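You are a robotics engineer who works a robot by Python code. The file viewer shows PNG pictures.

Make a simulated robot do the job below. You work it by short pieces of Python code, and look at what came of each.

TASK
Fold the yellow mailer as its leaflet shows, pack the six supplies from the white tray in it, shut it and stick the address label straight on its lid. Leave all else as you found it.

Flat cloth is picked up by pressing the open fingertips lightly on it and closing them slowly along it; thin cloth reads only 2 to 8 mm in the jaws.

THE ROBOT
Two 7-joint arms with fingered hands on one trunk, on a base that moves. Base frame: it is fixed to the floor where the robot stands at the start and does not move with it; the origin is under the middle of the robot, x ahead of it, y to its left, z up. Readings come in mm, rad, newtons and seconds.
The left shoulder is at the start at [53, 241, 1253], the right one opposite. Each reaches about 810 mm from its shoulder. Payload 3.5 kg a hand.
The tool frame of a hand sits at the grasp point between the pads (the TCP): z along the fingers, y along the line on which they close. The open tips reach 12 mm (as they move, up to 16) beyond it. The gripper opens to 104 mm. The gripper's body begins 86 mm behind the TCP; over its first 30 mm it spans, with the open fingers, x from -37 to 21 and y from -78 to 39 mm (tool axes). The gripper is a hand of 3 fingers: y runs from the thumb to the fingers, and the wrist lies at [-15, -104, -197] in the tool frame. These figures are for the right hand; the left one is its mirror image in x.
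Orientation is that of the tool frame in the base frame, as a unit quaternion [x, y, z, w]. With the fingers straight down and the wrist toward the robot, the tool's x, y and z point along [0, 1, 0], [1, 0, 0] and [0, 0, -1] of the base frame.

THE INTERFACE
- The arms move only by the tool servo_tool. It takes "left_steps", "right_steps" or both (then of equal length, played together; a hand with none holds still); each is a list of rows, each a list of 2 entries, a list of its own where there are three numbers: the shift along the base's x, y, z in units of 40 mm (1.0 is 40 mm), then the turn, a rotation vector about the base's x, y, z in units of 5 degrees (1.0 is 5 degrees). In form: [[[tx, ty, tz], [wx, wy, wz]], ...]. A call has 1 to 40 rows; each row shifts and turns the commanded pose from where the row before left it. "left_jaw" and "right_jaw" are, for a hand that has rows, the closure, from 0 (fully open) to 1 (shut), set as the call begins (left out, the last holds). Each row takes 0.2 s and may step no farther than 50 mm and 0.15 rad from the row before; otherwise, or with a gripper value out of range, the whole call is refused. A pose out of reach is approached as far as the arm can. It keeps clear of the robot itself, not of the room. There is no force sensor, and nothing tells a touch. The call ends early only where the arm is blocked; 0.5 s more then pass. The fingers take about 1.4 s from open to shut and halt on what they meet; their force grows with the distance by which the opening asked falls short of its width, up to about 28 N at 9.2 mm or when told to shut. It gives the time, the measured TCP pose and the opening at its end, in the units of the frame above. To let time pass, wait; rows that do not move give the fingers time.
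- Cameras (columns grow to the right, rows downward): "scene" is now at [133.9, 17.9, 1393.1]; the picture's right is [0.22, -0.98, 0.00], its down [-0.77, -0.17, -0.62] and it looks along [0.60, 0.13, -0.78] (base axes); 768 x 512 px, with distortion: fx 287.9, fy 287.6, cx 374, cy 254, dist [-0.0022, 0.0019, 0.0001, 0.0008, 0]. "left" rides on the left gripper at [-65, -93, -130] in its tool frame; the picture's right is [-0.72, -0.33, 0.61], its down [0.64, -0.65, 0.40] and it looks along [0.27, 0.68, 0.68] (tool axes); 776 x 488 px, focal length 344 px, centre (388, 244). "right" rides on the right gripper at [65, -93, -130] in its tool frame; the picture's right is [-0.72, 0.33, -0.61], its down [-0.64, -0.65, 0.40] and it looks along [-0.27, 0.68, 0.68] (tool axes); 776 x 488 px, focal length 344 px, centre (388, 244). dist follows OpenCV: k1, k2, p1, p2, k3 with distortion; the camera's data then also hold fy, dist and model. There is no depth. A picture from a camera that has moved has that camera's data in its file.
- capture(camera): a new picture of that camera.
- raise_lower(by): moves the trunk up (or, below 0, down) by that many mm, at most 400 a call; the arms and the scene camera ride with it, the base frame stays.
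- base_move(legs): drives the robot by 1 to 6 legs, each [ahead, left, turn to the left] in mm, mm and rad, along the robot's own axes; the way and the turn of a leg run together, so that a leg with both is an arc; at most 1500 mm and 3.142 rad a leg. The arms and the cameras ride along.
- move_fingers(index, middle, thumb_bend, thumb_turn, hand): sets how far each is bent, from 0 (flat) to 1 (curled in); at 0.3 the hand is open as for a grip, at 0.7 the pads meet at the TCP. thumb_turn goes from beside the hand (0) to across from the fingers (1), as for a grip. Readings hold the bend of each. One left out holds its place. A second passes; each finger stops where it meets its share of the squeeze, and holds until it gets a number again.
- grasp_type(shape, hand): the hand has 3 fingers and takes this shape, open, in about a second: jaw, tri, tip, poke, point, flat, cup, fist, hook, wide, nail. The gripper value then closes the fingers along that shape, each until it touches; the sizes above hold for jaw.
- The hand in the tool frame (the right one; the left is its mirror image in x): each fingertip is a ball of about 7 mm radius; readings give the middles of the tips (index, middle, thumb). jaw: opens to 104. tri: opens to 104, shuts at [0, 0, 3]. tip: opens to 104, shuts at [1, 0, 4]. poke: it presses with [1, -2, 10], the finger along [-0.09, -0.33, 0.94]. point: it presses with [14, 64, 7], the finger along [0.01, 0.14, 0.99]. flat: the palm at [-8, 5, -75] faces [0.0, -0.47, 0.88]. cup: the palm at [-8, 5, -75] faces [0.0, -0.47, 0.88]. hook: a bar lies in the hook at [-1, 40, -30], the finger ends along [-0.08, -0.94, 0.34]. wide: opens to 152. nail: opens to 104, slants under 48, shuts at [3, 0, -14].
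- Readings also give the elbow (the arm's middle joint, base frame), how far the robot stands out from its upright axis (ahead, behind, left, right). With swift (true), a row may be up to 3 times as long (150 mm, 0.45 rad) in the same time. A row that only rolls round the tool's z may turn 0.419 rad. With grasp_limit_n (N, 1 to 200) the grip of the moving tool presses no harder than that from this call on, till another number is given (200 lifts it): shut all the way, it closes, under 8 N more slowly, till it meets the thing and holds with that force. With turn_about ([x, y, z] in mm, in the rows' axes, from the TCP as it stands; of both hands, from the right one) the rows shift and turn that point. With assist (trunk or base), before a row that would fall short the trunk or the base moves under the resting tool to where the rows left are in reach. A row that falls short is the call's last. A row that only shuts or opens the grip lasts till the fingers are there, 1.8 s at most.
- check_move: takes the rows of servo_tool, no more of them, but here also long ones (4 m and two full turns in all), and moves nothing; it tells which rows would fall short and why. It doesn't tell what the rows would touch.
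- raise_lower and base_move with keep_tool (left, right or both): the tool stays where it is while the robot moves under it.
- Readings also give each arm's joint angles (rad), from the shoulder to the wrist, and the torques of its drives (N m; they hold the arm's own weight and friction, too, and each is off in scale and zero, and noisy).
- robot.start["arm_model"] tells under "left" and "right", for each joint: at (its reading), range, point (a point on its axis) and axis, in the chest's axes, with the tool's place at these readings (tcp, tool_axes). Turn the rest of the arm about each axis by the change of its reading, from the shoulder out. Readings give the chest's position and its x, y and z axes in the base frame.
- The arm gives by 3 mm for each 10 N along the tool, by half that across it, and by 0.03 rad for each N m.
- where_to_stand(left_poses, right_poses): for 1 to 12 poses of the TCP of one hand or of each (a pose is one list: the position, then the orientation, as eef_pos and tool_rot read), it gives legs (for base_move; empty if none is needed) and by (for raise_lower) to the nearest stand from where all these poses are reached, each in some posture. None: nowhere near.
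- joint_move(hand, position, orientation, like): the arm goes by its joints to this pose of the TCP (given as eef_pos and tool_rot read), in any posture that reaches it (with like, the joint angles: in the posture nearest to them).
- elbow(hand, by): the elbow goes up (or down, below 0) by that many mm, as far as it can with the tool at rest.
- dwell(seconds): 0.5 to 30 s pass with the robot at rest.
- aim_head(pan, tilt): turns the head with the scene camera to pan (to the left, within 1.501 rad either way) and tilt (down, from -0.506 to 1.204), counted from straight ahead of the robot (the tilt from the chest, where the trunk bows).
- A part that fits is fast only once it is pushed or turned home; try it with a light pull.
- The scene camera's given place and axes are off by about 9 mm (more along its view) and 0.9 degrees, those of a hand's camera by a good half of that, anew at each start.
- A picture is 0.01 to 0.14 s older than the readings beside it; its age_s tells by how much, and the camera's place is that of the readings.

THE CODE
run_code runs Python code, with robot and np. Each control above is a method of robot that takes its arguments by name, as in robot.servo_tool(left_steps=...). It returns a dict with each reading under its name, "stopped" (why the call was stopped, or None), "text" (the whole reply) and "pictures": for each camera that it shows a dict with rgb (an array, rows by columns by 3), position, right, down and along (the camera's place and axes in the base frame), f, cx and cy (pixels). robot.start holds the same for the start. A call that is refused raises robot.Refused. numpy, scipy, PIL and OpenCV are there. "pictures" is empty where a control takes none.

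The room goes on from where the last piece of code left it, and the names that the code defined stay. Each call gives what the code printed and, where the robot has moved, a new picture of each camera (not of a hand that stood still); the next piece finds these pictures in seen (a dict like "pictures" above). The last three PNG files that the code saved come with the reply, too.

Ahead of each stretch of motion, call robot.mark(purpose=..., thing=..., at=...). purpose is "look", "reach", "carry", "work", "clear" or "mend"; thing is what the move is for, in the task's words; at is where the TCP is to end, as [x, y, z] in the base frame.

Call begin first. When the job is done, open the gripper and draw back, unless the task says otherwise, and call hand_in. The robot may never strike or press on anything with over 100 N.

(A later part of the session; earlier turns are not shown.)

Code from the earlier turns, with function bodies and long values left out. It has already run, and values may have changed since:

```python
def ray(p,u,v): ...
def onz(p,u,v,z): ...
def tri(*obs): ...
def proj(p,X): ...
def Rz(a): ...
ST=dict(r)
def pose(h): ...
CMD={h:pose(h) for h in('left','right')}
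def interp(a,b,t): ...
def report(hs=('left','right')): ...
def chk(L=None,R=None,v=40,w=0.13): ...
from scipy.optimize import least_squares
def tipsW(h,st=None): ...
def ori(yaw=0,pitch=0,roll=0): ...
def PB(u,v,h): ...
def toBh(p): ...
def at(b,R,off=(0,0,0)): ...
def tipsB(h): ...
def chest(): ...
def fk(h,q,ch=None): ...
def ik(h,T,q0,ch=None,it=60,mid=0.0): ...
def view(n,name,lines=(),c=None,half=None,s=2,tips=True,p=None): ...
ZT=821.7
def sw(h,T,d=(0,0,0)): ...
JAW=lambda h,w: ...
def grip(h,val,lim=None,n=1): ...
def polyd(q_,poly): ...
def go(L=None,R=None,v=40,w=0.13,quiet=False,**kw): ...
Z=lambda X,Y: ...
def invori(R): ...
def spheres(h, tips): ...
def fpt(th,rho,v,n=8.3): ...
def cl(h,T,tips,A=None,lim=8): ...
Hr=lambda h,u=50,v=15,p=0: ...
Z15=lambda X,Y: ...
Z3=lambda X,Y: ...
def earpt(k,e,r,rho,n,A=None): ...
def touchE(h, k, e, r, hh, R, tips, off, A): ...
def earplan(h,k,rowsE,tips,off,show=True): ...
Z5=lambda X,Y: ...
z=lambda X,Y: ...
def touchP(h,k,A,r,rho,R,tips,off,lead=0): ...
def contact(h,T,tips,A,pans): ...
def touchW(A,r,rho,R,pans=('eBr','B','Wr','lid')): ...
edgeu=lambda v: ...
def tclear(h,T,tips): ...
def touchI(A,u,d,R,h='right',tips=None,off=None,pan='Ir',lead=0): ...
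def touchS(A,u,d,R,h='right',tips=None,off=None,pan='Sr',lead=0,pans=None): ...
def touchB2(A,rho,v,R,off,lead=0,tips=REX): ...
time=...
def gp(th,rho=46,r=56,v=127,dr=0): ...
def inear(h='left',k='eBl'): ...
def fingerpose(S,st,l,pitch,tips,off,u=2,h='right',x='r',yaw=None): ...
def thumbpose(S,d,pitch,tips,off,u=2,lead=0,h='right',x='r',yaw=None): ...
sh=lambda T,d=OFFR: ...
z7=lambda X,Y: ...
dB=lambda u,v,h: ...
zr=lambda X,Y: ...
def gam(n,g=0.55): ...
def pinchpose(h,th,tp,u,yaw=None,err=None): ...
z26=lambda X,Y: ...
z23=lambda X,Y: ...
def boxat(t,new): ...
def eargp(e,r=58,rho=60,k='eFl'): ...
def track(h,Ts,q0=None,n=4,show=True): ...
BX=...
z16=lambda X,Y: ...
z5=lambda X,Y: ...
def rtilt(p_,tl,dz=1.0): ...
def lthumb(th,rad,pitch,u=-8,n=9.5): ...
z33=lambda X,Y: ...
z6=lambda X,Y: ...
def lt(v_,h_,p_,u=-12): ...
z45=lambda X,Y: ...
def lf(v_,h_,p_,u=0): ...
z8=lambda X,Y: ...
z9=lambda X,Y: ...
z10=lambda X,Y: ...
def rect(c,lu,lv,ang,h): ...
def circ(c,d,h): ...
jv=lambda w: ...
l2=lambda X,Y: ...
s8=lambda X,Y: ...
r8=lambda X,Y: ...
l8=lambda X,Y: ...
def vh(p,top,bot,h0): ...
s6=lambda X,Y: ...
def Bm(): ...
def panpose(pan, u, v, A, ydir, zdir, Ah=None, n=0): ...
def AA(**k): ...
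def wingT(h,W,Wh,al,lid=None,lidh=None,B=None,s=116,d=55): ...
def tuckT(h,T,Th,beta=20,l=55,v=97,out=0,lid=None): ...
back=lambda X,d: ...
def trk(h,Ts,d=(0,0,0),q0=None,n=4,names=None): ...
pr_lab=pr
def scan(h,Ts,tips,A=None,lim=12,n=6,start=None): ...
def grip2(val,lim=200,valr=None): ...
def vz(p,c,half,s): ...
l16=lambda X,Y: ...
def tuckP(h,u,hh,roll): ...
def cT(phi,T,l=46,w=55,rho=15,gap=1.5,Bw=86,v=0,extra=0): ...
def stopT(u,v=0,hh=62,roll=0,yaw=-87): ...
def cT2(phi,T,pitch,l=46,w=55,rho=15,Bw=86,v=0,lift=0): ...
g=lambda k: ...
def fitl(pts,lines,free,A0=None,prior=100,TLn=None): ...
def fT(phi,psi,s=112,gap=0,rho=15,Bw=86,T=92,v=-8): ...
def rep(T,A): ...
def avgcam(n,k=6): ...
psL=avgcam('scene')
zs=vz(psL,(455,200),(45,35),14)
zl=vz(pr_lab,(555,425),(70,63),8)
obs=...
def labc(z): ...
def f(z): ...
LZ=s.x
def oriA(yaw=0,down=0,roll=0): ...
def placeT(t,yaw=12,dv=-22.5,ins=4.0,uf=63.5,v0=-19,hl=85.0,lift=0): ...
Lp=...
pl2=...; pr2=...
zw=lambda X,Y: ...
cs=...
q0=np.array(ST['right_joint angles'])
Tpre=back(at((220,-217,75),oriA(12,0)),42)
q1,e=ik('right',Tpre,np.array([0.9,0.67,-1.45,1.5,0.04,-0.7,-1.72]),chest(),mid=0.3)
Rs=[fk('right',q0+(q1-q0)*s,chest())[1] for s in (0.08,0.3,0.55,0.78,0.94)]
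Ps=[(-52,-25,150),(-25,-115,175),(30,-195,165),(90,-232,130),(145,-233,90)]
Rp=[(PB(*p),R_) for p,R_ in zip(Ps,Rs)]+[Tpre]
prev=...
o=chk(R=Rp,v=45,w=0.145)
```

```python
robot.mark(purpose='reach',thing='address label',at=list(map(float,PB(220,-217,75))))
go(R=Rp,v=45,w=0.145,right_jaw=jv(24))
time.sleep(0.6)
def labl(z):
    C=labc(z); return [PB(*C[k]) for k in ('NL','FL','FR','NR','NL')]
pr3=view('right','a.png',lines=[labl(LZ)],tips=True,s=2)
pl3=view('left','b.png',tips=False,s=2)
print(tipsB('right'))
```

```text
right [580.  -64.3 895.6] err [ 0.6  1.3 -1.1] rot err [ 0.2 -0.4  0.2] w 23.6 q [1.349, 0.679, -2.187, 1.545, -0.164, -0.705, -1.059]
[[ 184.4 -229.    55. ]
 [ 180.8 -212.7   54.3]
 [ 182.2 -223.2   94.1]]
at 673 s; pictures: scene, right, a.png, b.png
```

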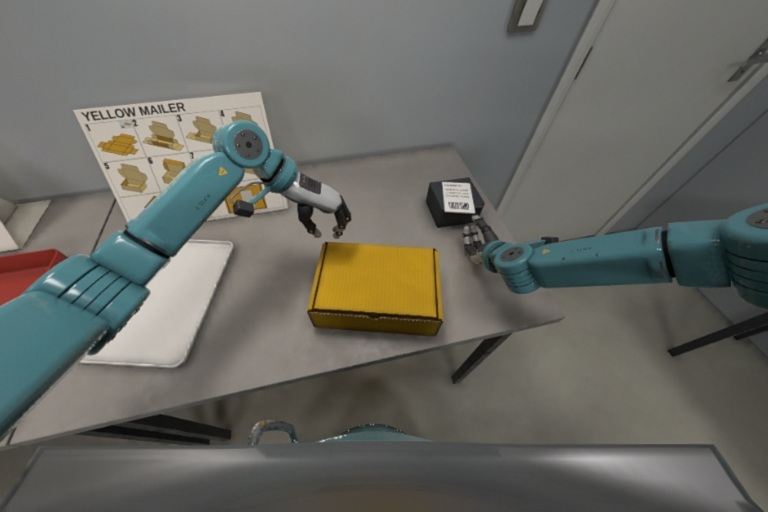

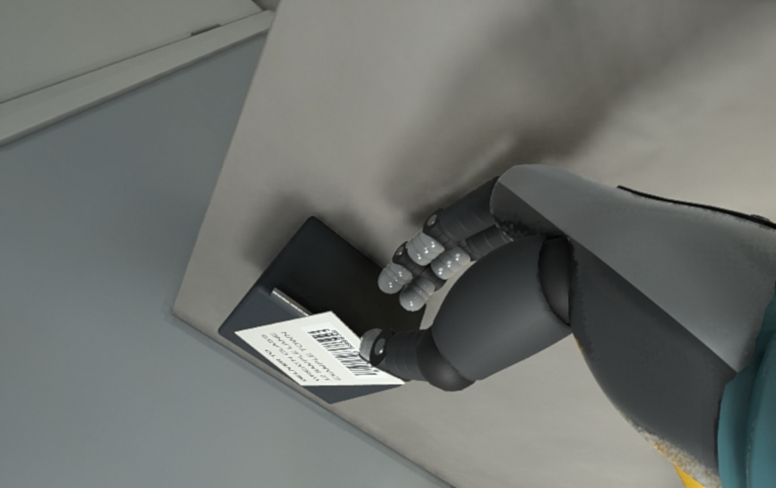

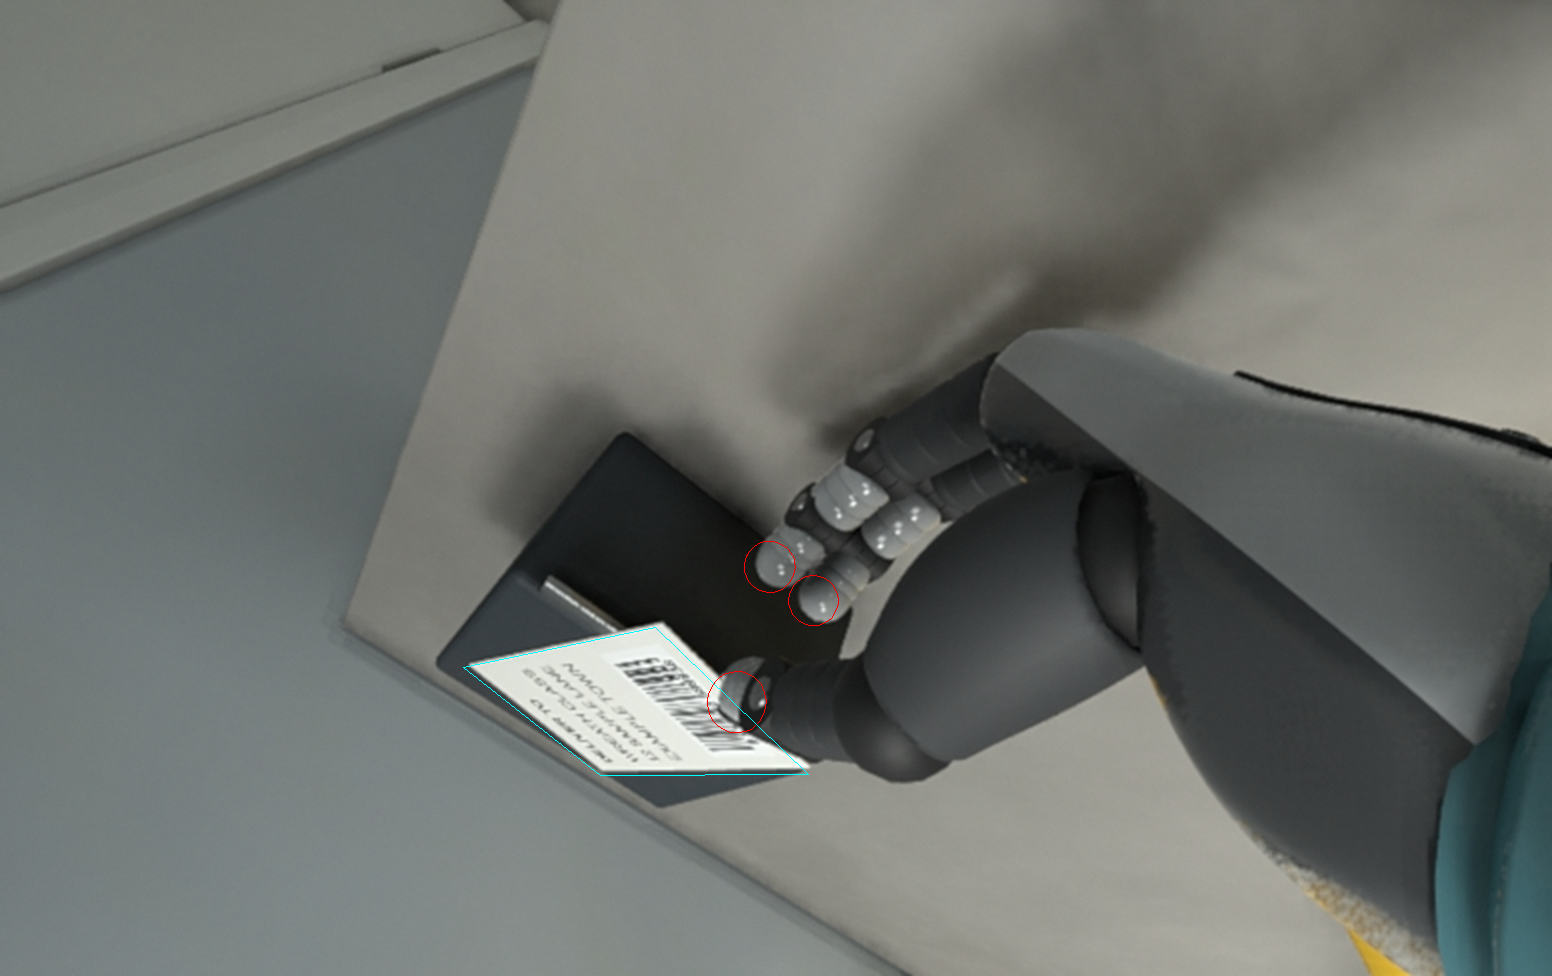

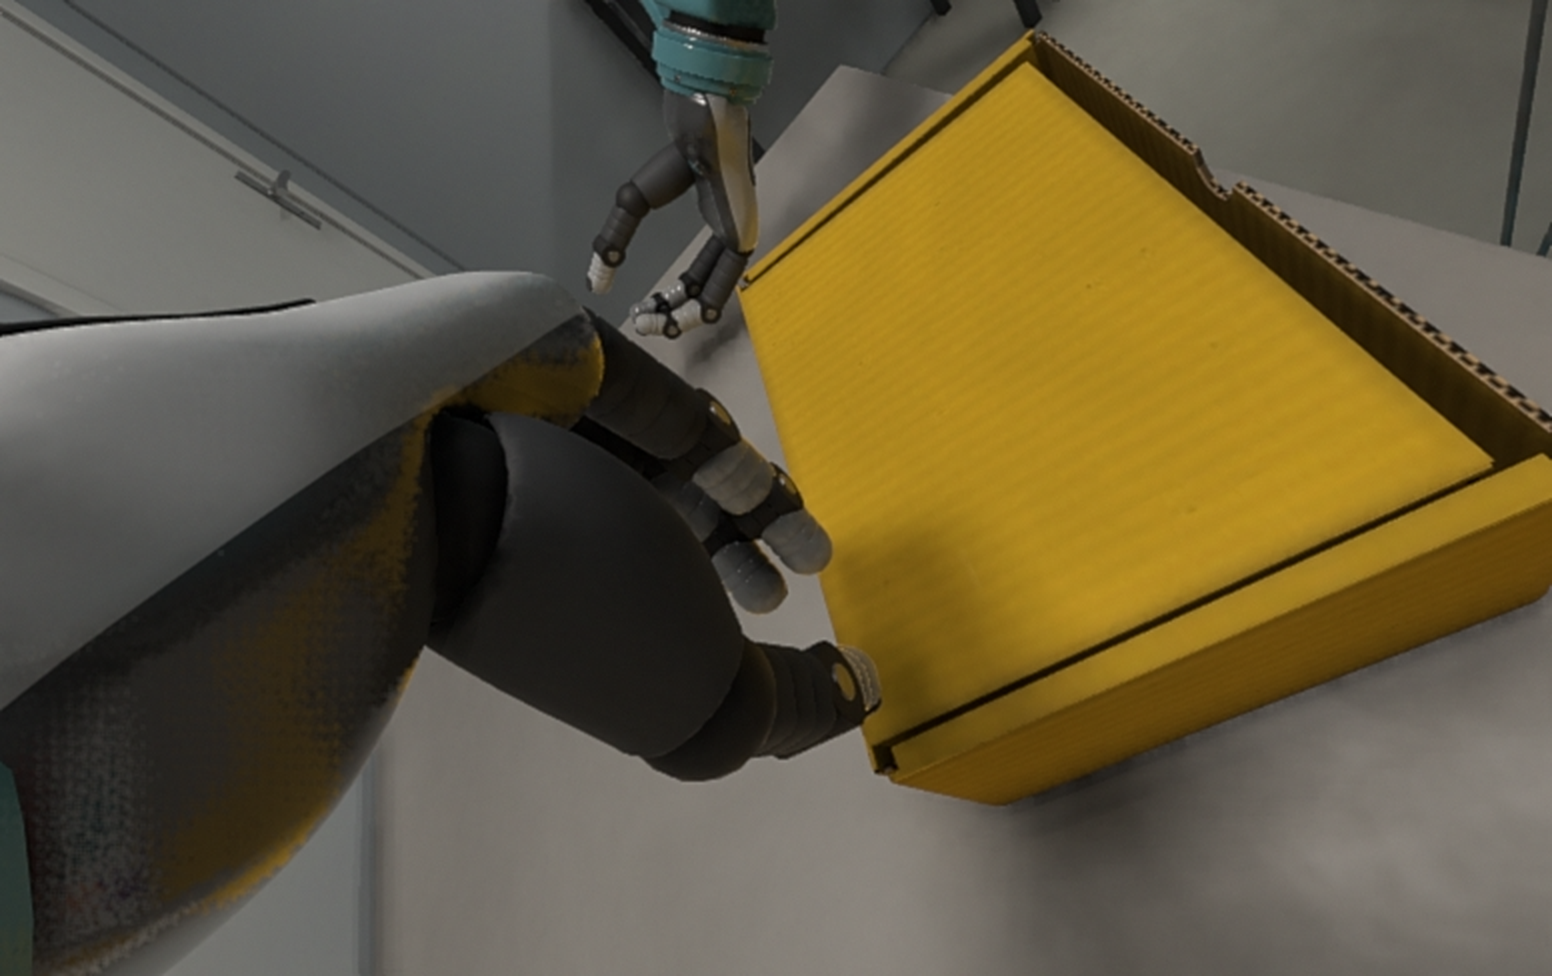

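```python
pr3=avgcam('right',4)
view('right','a.png',p=pr3,tips=False,c=(325,330),half=(115,85),s=6)
print(toBh(pr3['position']))
```

```text
[  61.99 -321.61  169.  ]
at 673 s; pictures: a.png
```

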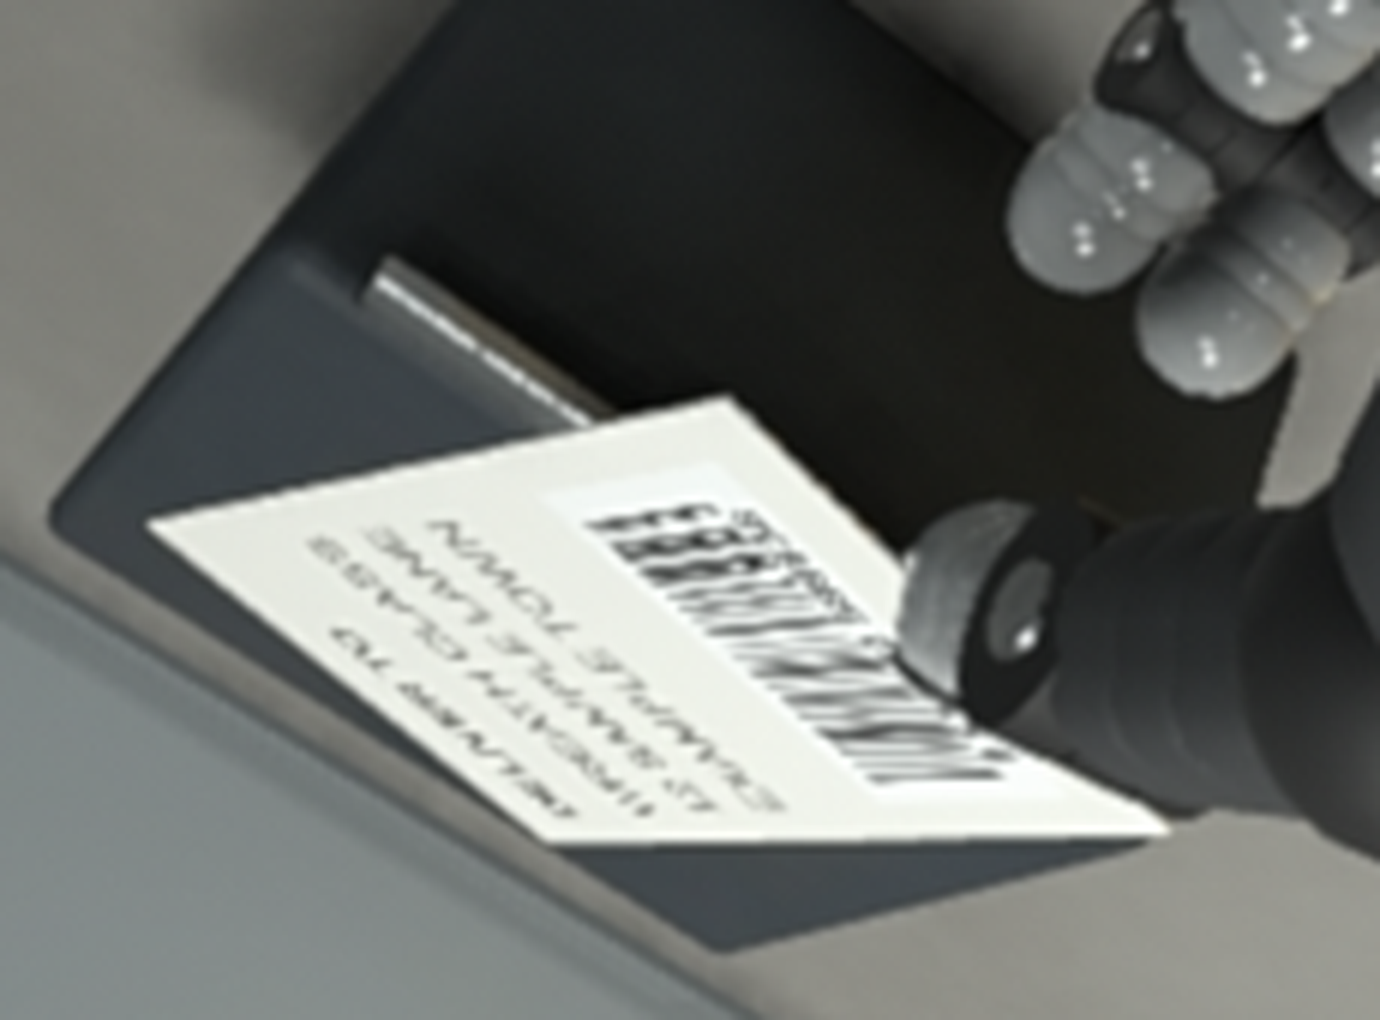

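```python
z3=vz(pr3,(325,330),(115,85),6)
for k,px in dict(NR=(728,394),FR=(143,524),FL=(550,845),NL=(1175,832)).items():
    obs[k]=obs[k]+[(pr3,*z3(*px))]; X,e=tri(*obs[k]); print(k,toBh(X).round(1),e,toBh(onz(pr3,*z3(*px),ZT+74)).round(1))
s=least_squares(f,LZ); print(s.x.round(1),s.fun.round(1)); LZ=s.x
for nm,a,b,c in [('bar front bottom',(388,257),(482,922),(1030,585)),('bar top',(378,283),(505,915),(1030,575))]:
    X,e=tri((pr3,*z3(*a)),(pr_lab,*zl(*b)),(psL,*zs(*c))); print(nm,toBh(X).round(1),e)
for h_ in (66,68,70,72): print(h_,[toBh(onz(pr3,*z3(*px),ZT+h_)).round(1)[:2].tolist() for px in [(388,257),(620,412),(378,283),(590,422)]])
print([toBh(onz(pr3,*zw(*px),ZT)).round(1).tolist() for px in [(627,431),(762,535)]])
print(((tipsW('right')-pose('right')[0])@pose('right')[1]).round(1))
for px in [(1085,220),(1215,320)]: print(np.array(z3(*px)).round(1))
print(proj(pr3,tipsW('right')).round(1))
```

```text
NR [ 214.3 -234.2   74.1] [1.9, 0.2, 1.8] [ 211.3 -235.    74. ]
FR [ 330.8 -233.5   73.5] [1.8, 0.2, 1.7] [ 325.4 -234.2   74. ]
FL [ 330.9 -155.8   73.9] [1.7, 0.9, 0.5, 1.0, 1.8] [ 325.3 -158.7   74. ]
NL [ 215.7 -156.4   73.7] [0.3, 0.1, 1.6, 2.0] [ 211.6 -159.9   74. ]
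[ 272.6 -194.7    0.   115.1   76.9   73. ] [-0.1  1.1 -0.8  1.  -0.1  0.6 -1.5 -0.8 -0.8  0.5 -0.7  0.9 -0.5  0.2 -1.1  0.4 -0.1  0.5 -1.  -0.1 -2.5 -1.2 -0.6  1.6 -0.9  0.8 -0.6 -0.1 -1.6  1.5]
bar front bottom [ 244.  -258.5   70.8] [1.7, 0.2, 1.8]
bar top [ 244.3 -257.7   73.4] [1.7, 0.0, 1.6]
66 [[249.5, -255.7], [240.6, -228.4], [254.8, -253.0], [246.3, -227.9]]
68 [[245.8, -257.0], [237.1, -230.2], [251.1, -254.3], [242.7, -229.7]]
70 [[242.2, -258.2], [233.6, -232.0], [247.3, -255.7], [239.1, -231.5]]
72 [[238.6, -259.5], [230.2, -233.8], [243.6, -257.0], [235.5, -233.3]]
[[253.1, -263.3, 0.0], [234.9, -200.8, 0.0]]
[[  5.9  18.9   4.2]
 [-10.8  19.7   4.1]
 [ -0.5 -20.2   3.5]]
[390.3 281.2]
[412.  297.8]
[[384.4 282.9]
 [406.3 299.7]
 [367.9 350.5]]
at 673 s; pictures: none, as the robot has not moved
```

```python
Tp=at((220.3,-220.5,75.0),oriA(12,0))
o=chk(R=[Tp],v=12)
if 'every row' in o['text']:
    robot.mark(purpose='reach',thing='address label',at=list(map(float,Tp[0])))
    go(R=[back(Tp,12),Tp],v=[15,6])
    time.sleep(0.5)
    print(tipsB('right'))
    pr4=view('right','a.png',lines=[labl(LZ)],c=(360,320),half=(150,110),s=5)
```

```text
every row is in reach
right fingertips at the last pose, as now bent (base frame): [[623.0, -82.0, 876.0], [627.0, -65.0, 876.0], [623.0, -76.0, 915.0]]
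right [620.8 -75.2 895.2] err [ 1.2  1.3 -1.5] rot err [ 0.2 -0.2 -0.2] w 23.6 q [1.351, 0.588, -2.169, 1.349, -0.103, -0.581, -1.072]
[[ 226.2 -223.6   54.6]
 [ 222.7 -207.3   53.9]
 [ 224.1 -217.7   93.7]]
at 674 s; pictures: scene, right, a.png
```

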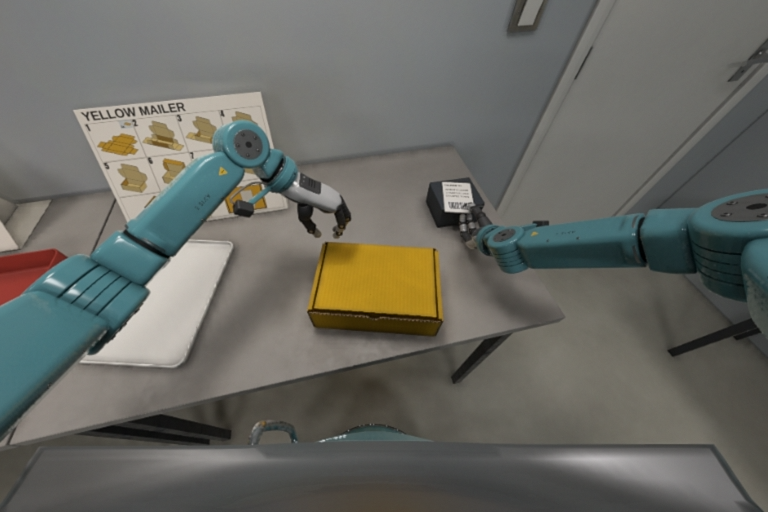

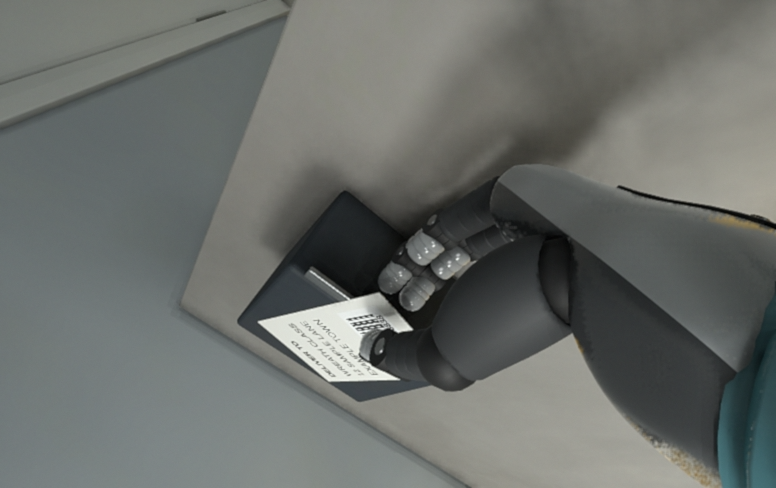

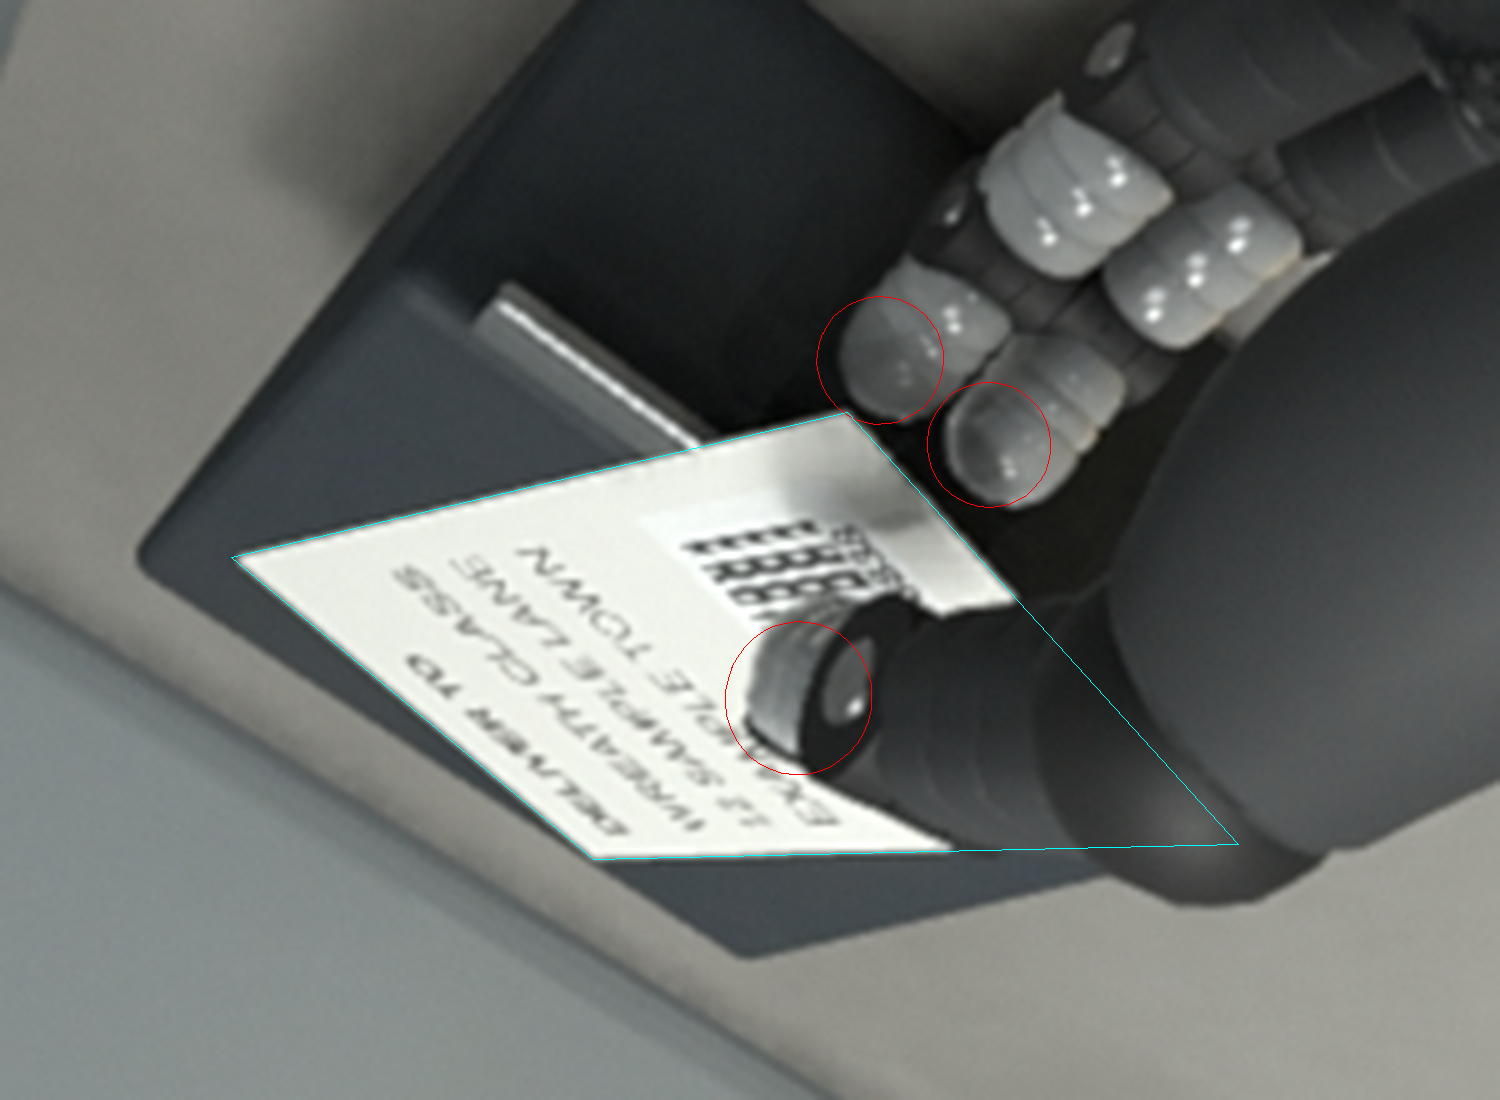

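```python
grip('right',1.0,lim=9)
time.sleep(0.5); report(['right']); print(tipsB('right'))
pr5=view('right','a.png',lines=[labl(LZ)],c=(360,320),half=(150,110),s=5)
```

```text
right width 0.0 [0.71, 0.71, 0.7, 1.0] None
right [620.8 -75.7 895.1] err [ 1.2  0.8 -1.6] rot err [ 0.3 -0.4  0.1] w 0.0 q [1.351, 0.588, -2.169, 1.346, -0.101, -0.579, -1.072]
[[ 225.8 -224.8   70.2]
 [ 222.4 -207.9   68.3]
 [ 224.3 -219.    81. ]]
at 675 s; pictures: scene, right, a.png
```

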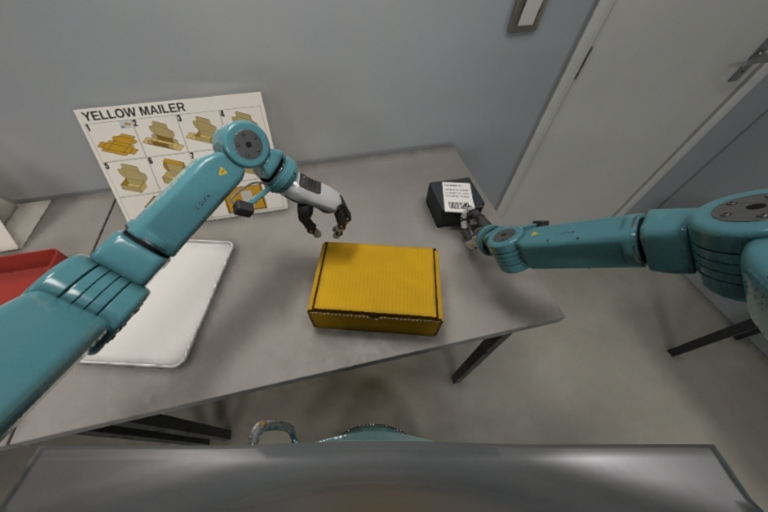

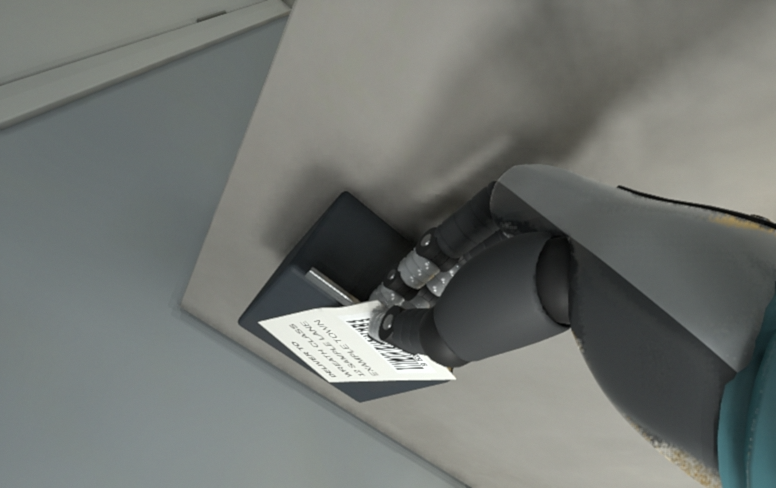

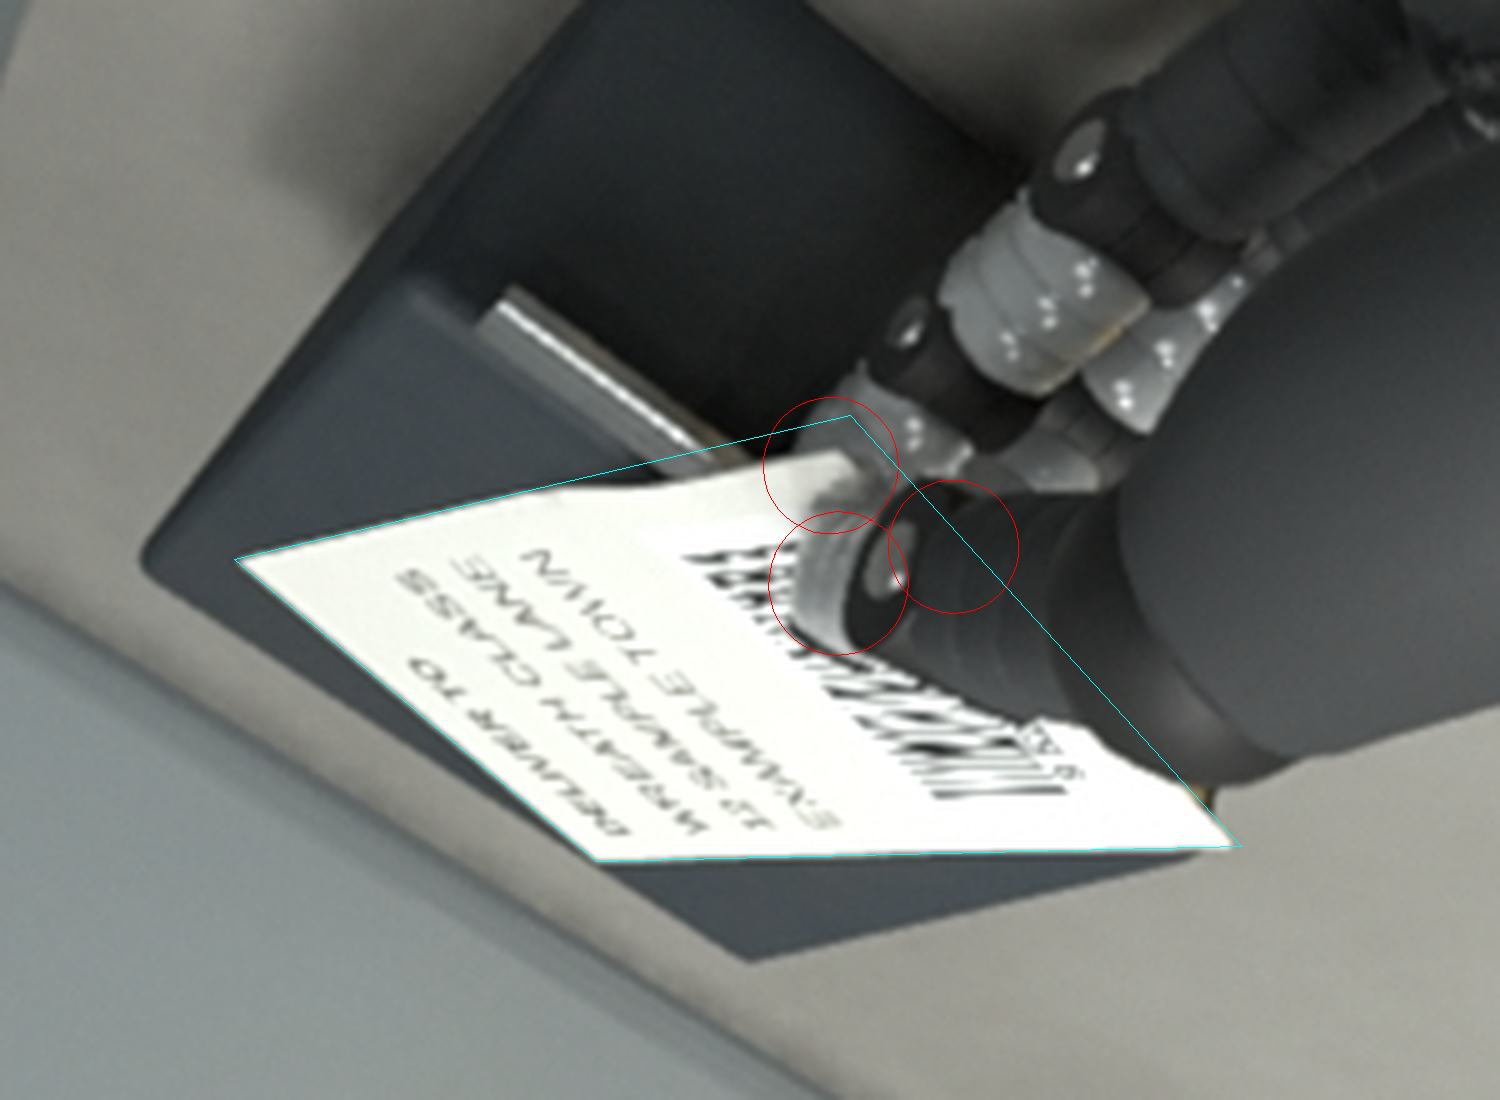

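```python
T1=at((220.3,-220.5,90.0),oriA(12,0))
robot.mark(purpose='carry',thing='address label',at=list(map(float,T1[0])))
go(R=[T1],v=4)
time.sleep(0.6); print(tipsB('right'))
pr6=view('right','a.png',lines=[labl(LZ)],c=(350,320),half=(150,110),s=5,tips=False)
ps6=view('scene','b.png',p=avgcam('scene',4),lines=[labl(LZ)],tips=False,c=(460,205),half=(45,40),s=12)
```

```text
right [620.7 -76.6 907.9] err [ 1.1 -0.1 -3.8] rot err [ 0.2 -0.  -0.2] w 0.0 q [1.396, 0.602, -2.187, 1.393, -0.052, -0.59, -1.105]
[[ 226.1 -225.7   83. ]
 [ 222.8 -207.6   80.4]
 [ 224.5 -219.9   93.8]]
at 677 s; pictures: scene, right, a.png, b.png
```

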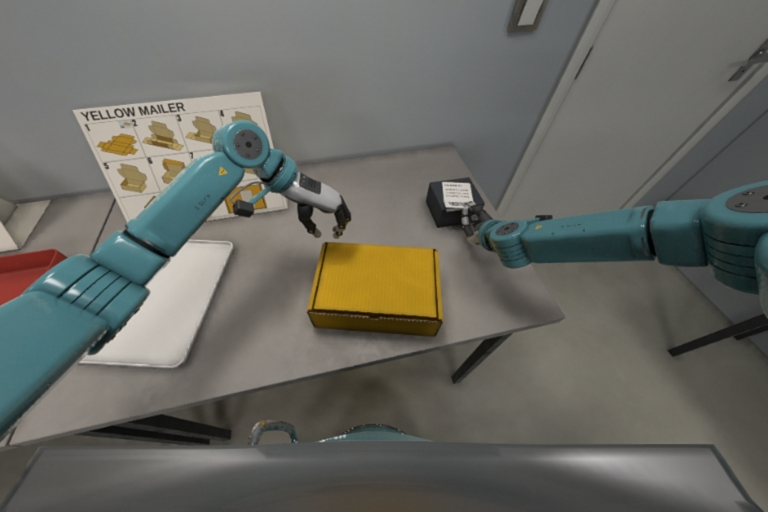

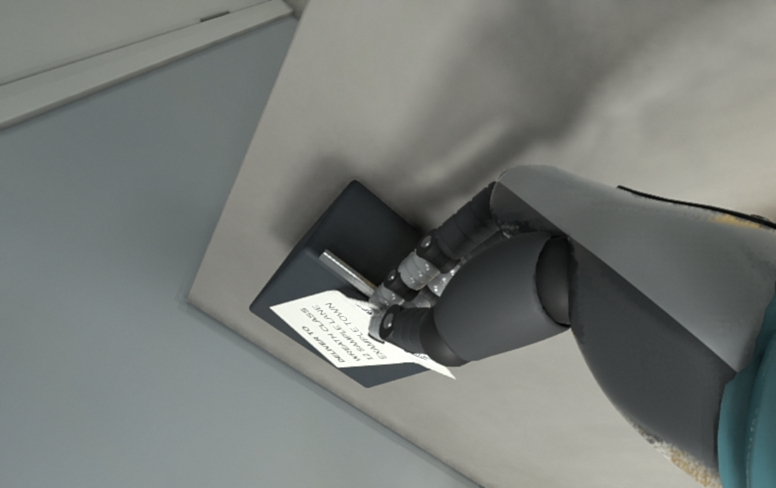

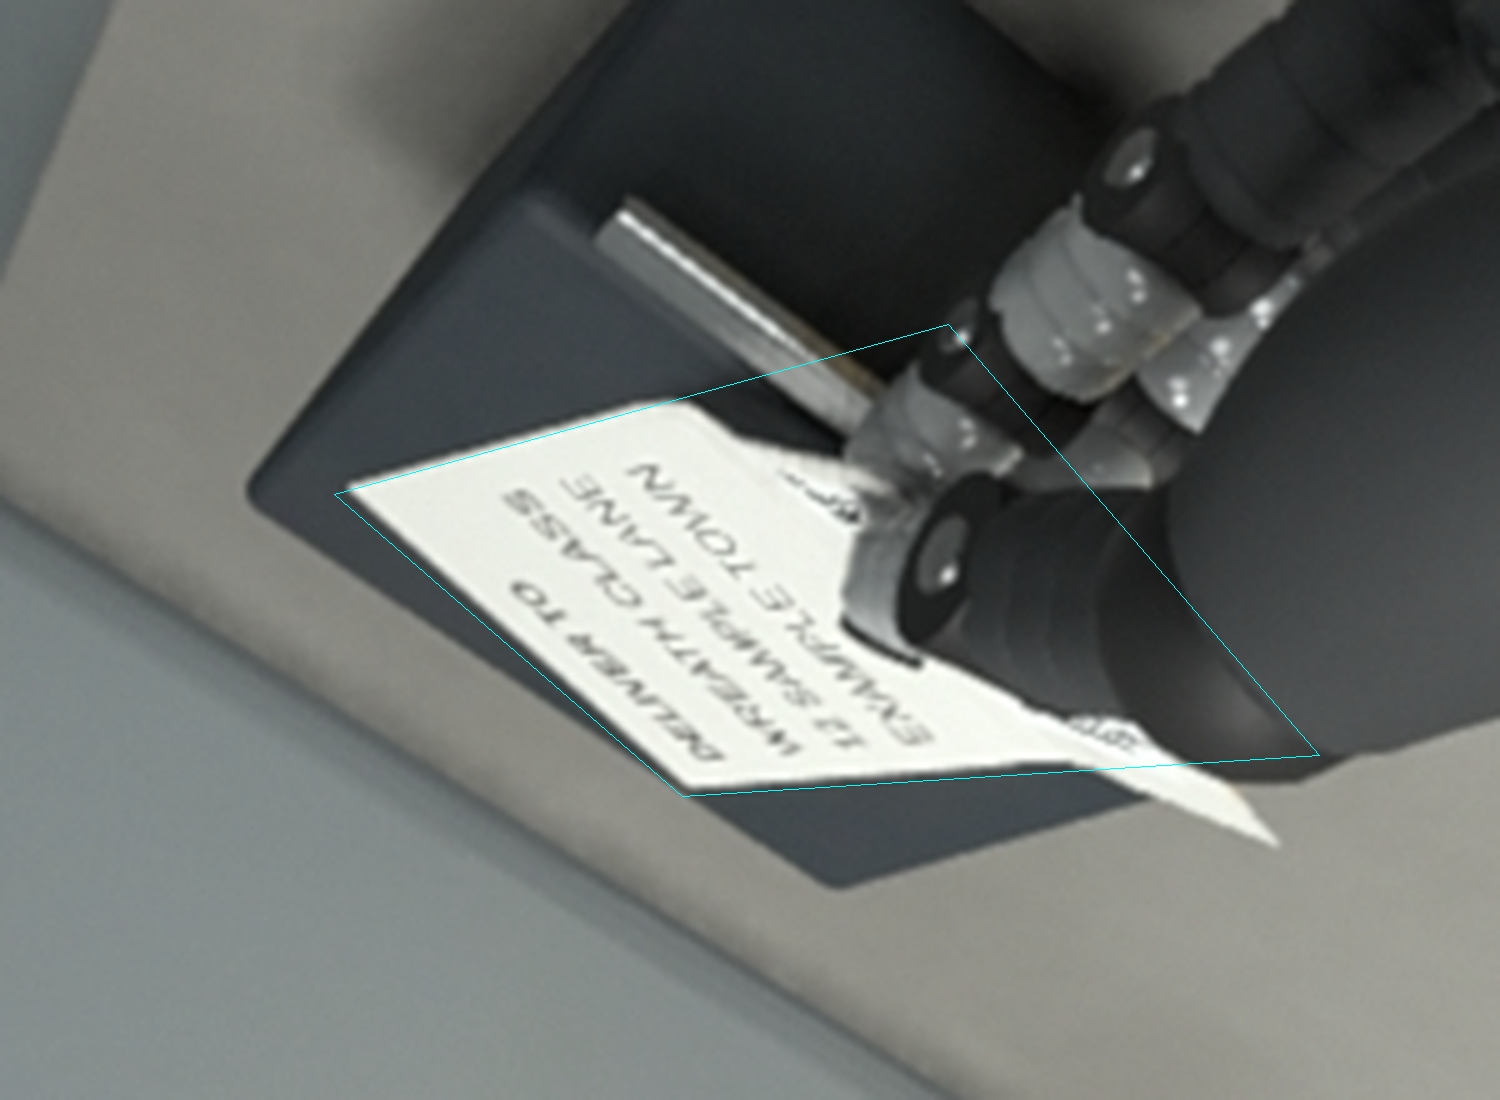

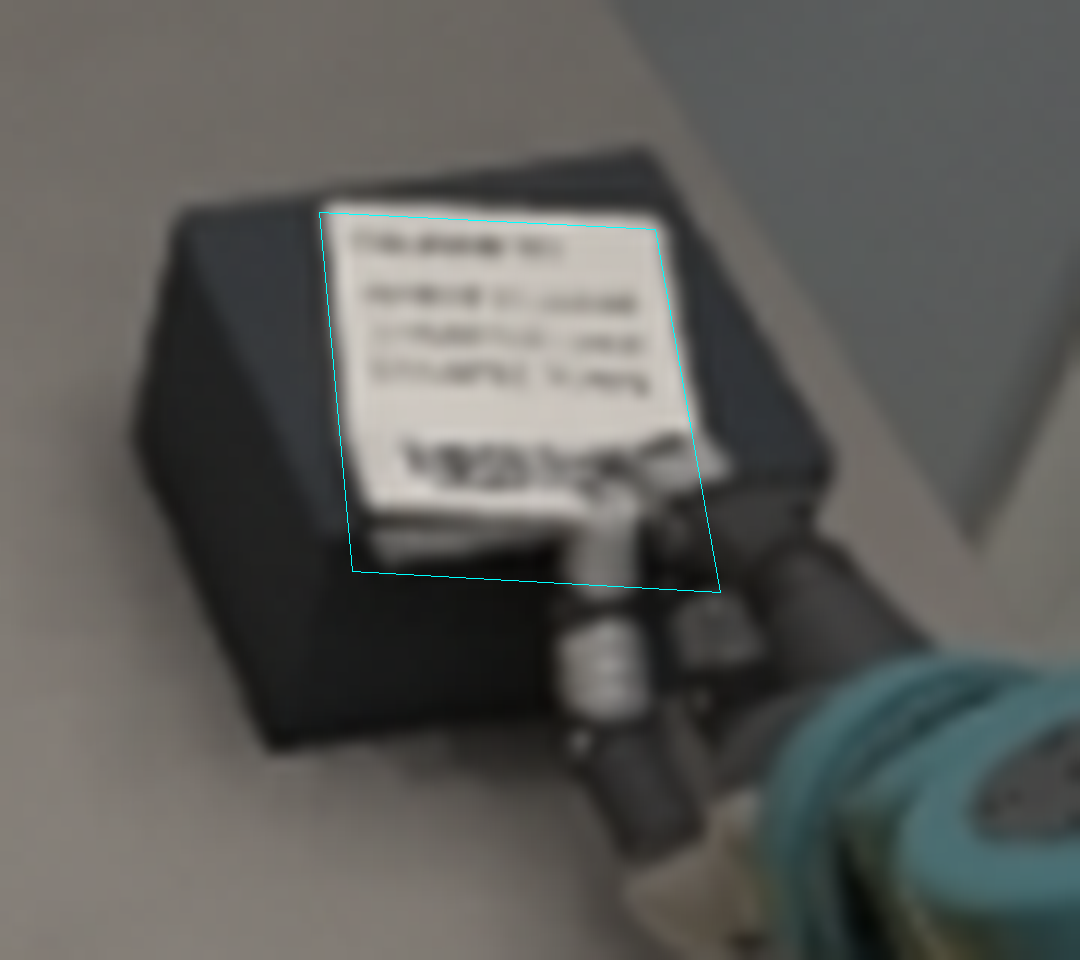

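```python
def onv(p,uv,v):
    o,d=ray(p,*uv); ob=toBh(o); db=Rz(-BX['a'])@d; return ob+db*(v-ob[1])/db[1]
pr6=avgcam('right',4)
z6=vz(pr6,(350,320),(150,110),5)
for px in [(345,488),(640,402),(680,402),(735,435),(800,452),(850,465)]: print('R',px,onv(pr6,z6(*px),-233.2).round(1))
for px in [(692,790),(1075,763),(1150,795),(1280,848)]: print('L',px,onv(pr6,z6(*px),-156.3).round(1))
g=dict(pr6); g['rgb']=(255*(pr6['rgb']/255.)**0.7).astype(np.uint8)
view('right','a.png',p=g,c=(385,315),half=(70,50),s=10,tips=False)
view('left','b.png',p=avgcam('left',3),c=(310,150),half=(60,50),s=10,tips=False)
```

```text
R (345, 488) [ 327.9 -233.2   72.4]
R (640, 402) [ 264.1 -233.2   71.7]
R (680, 402) [ 255.6 -233.2   73.7]
R (735, 435) [ 241.5 -233.2   81.8]
R (800, 452) [ 229.  -233.2   86.8]
R (850, 465) [ 220.3 -233.2   90.3]
L (692, 790) [ 328.4 -156.3   72. ]
L (1075, 763) [ 252.  -156.3   71.8]
L (1150, 795) [ 238.4 -156.3   77.1]
L (1280, 848) [ 217.9 -156.3   84.8]
at 677 s; pictures: a.png, b.png
```

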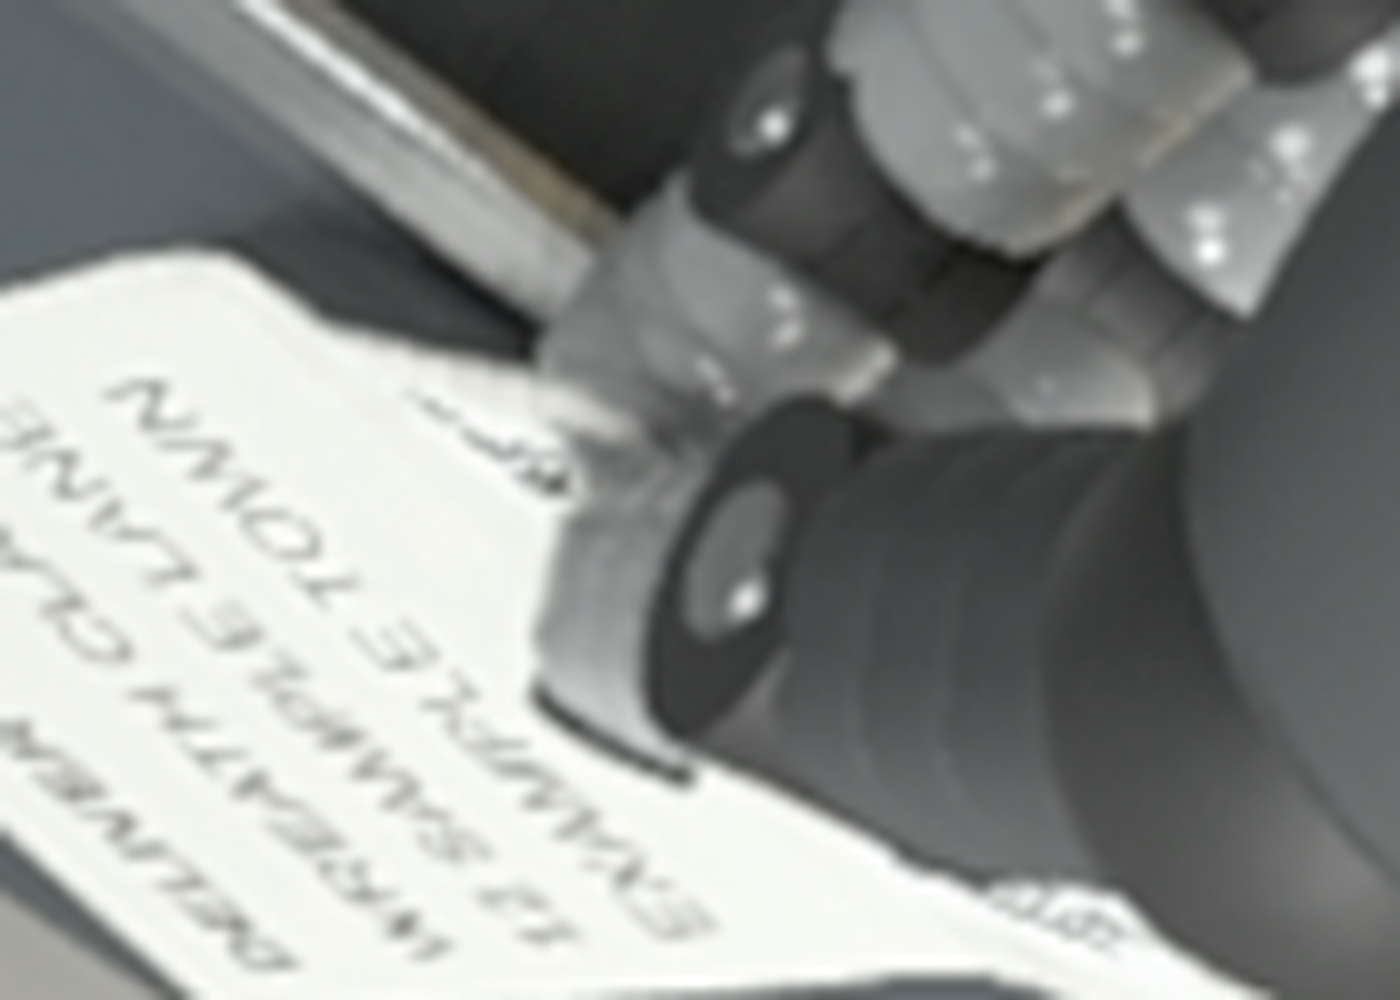

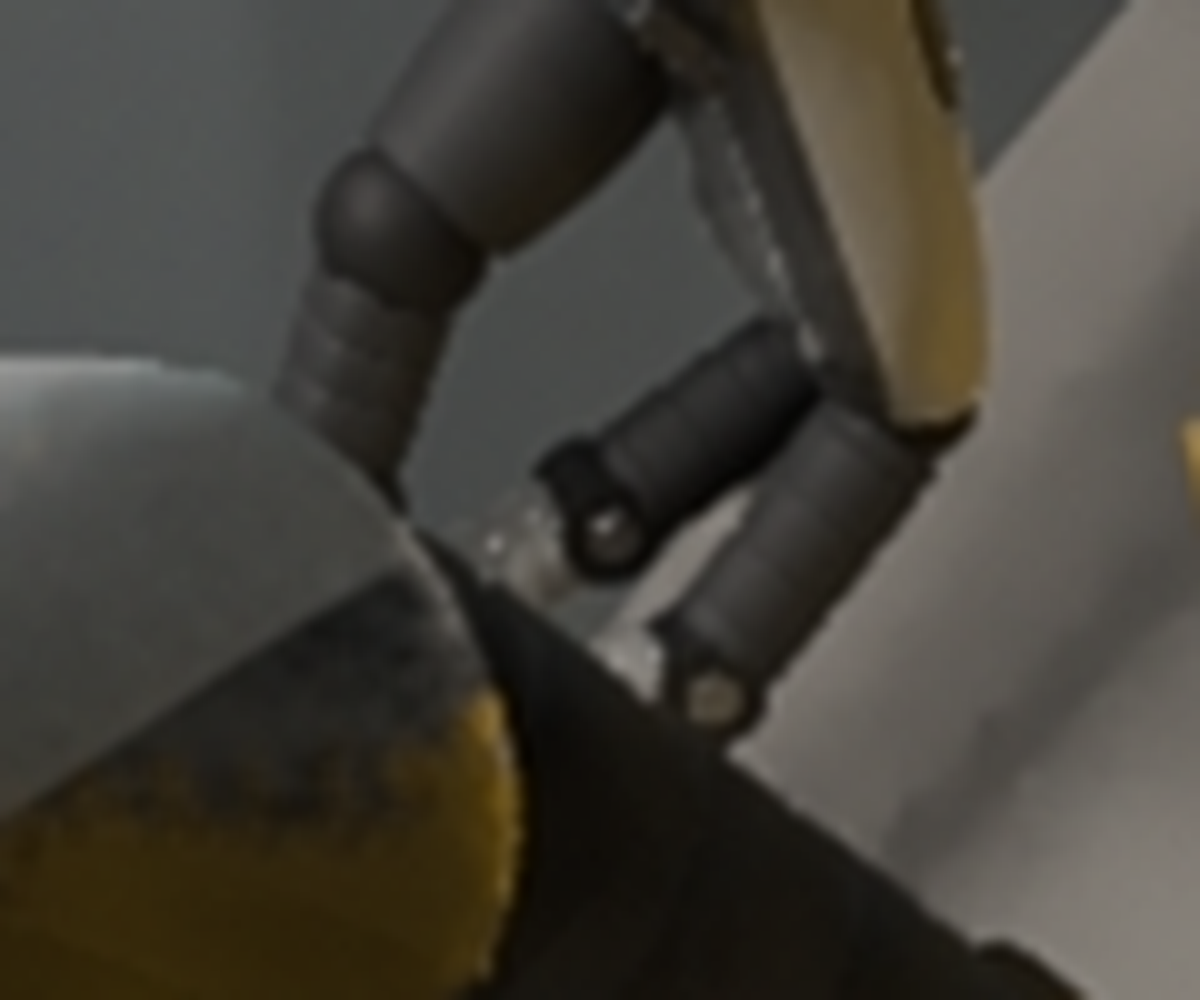

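```python
DP=np.array([[244,-258.5],[216,-160.],[226,-152],[329,-124],[359,-235],[256,-264]])
def dcl(T,w):
    N,C,r_=spheres('right',JAW('right',w)); Pb=toBh(T[0]+C@T[1].T); d=np.hypot(np.maximum(polyd(Pb[:,:2],DP),0),np.maximum(0,Pb[:,2]-73.4))-r_; return str(N[d.argmin()]),round(float(d.min()),1)
def depth(T,pit,H=(253,73)):
    b=toBh(T[0]+T[1]@[0,6,4]); dx,dz=H[0]-b[0],b[2]-H[1]; d=np.hypot(dx,dz); th=np.arctan2(dz,dx)+np.arcsin(7/d)
    return round(H[0]-214.5-np.sqrt(d*d-49)-7*(th-np.radians(pit)),1),round(np.degrees(th))
for pit in (30,36):
  for u,h in ((234,94),(236,96),(239,96),(239,98)):
    T=at((u,-201,h),oriA(5,pit)); print(pit,u,h,dcl(T,9),depth(T,pit),sw('right',T)[0])
print(toBh(pose('right')[0]),dcl(pose('right'),0),ST['right_bend'])
```

```text
30 234 94 ('mid3', -1.7) (np.float64(13.5), 54) 521
30 236 96 ('mid3', -0.2) (np.float64(12.9), 62) 522
30 239 96 ('mid2', -0.9) (np.float64(14.1), 69) 525
30 239 98 ('mid2', 0.4) (np.float64(12.2), 71) 524
36 234 94 ('mid3', -0.0) (np.float64(13.8), 53) 536
36 236 96 ('mid3', 1.2) (np.float64(13.2), 60) 537
36 239 96 ('mid3', 1.0) (np.float64(14.6), 67) 540
36 239 98 ('mid3', 3.0) (np.float64(12.7), 69) 540
[ 221.32 -220.14   86.2 ] ('mid3', 1.5) [0.7, 0.7, 0.7, 1.0]
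at 677 s; pictures: none, as the robot has not moved
```

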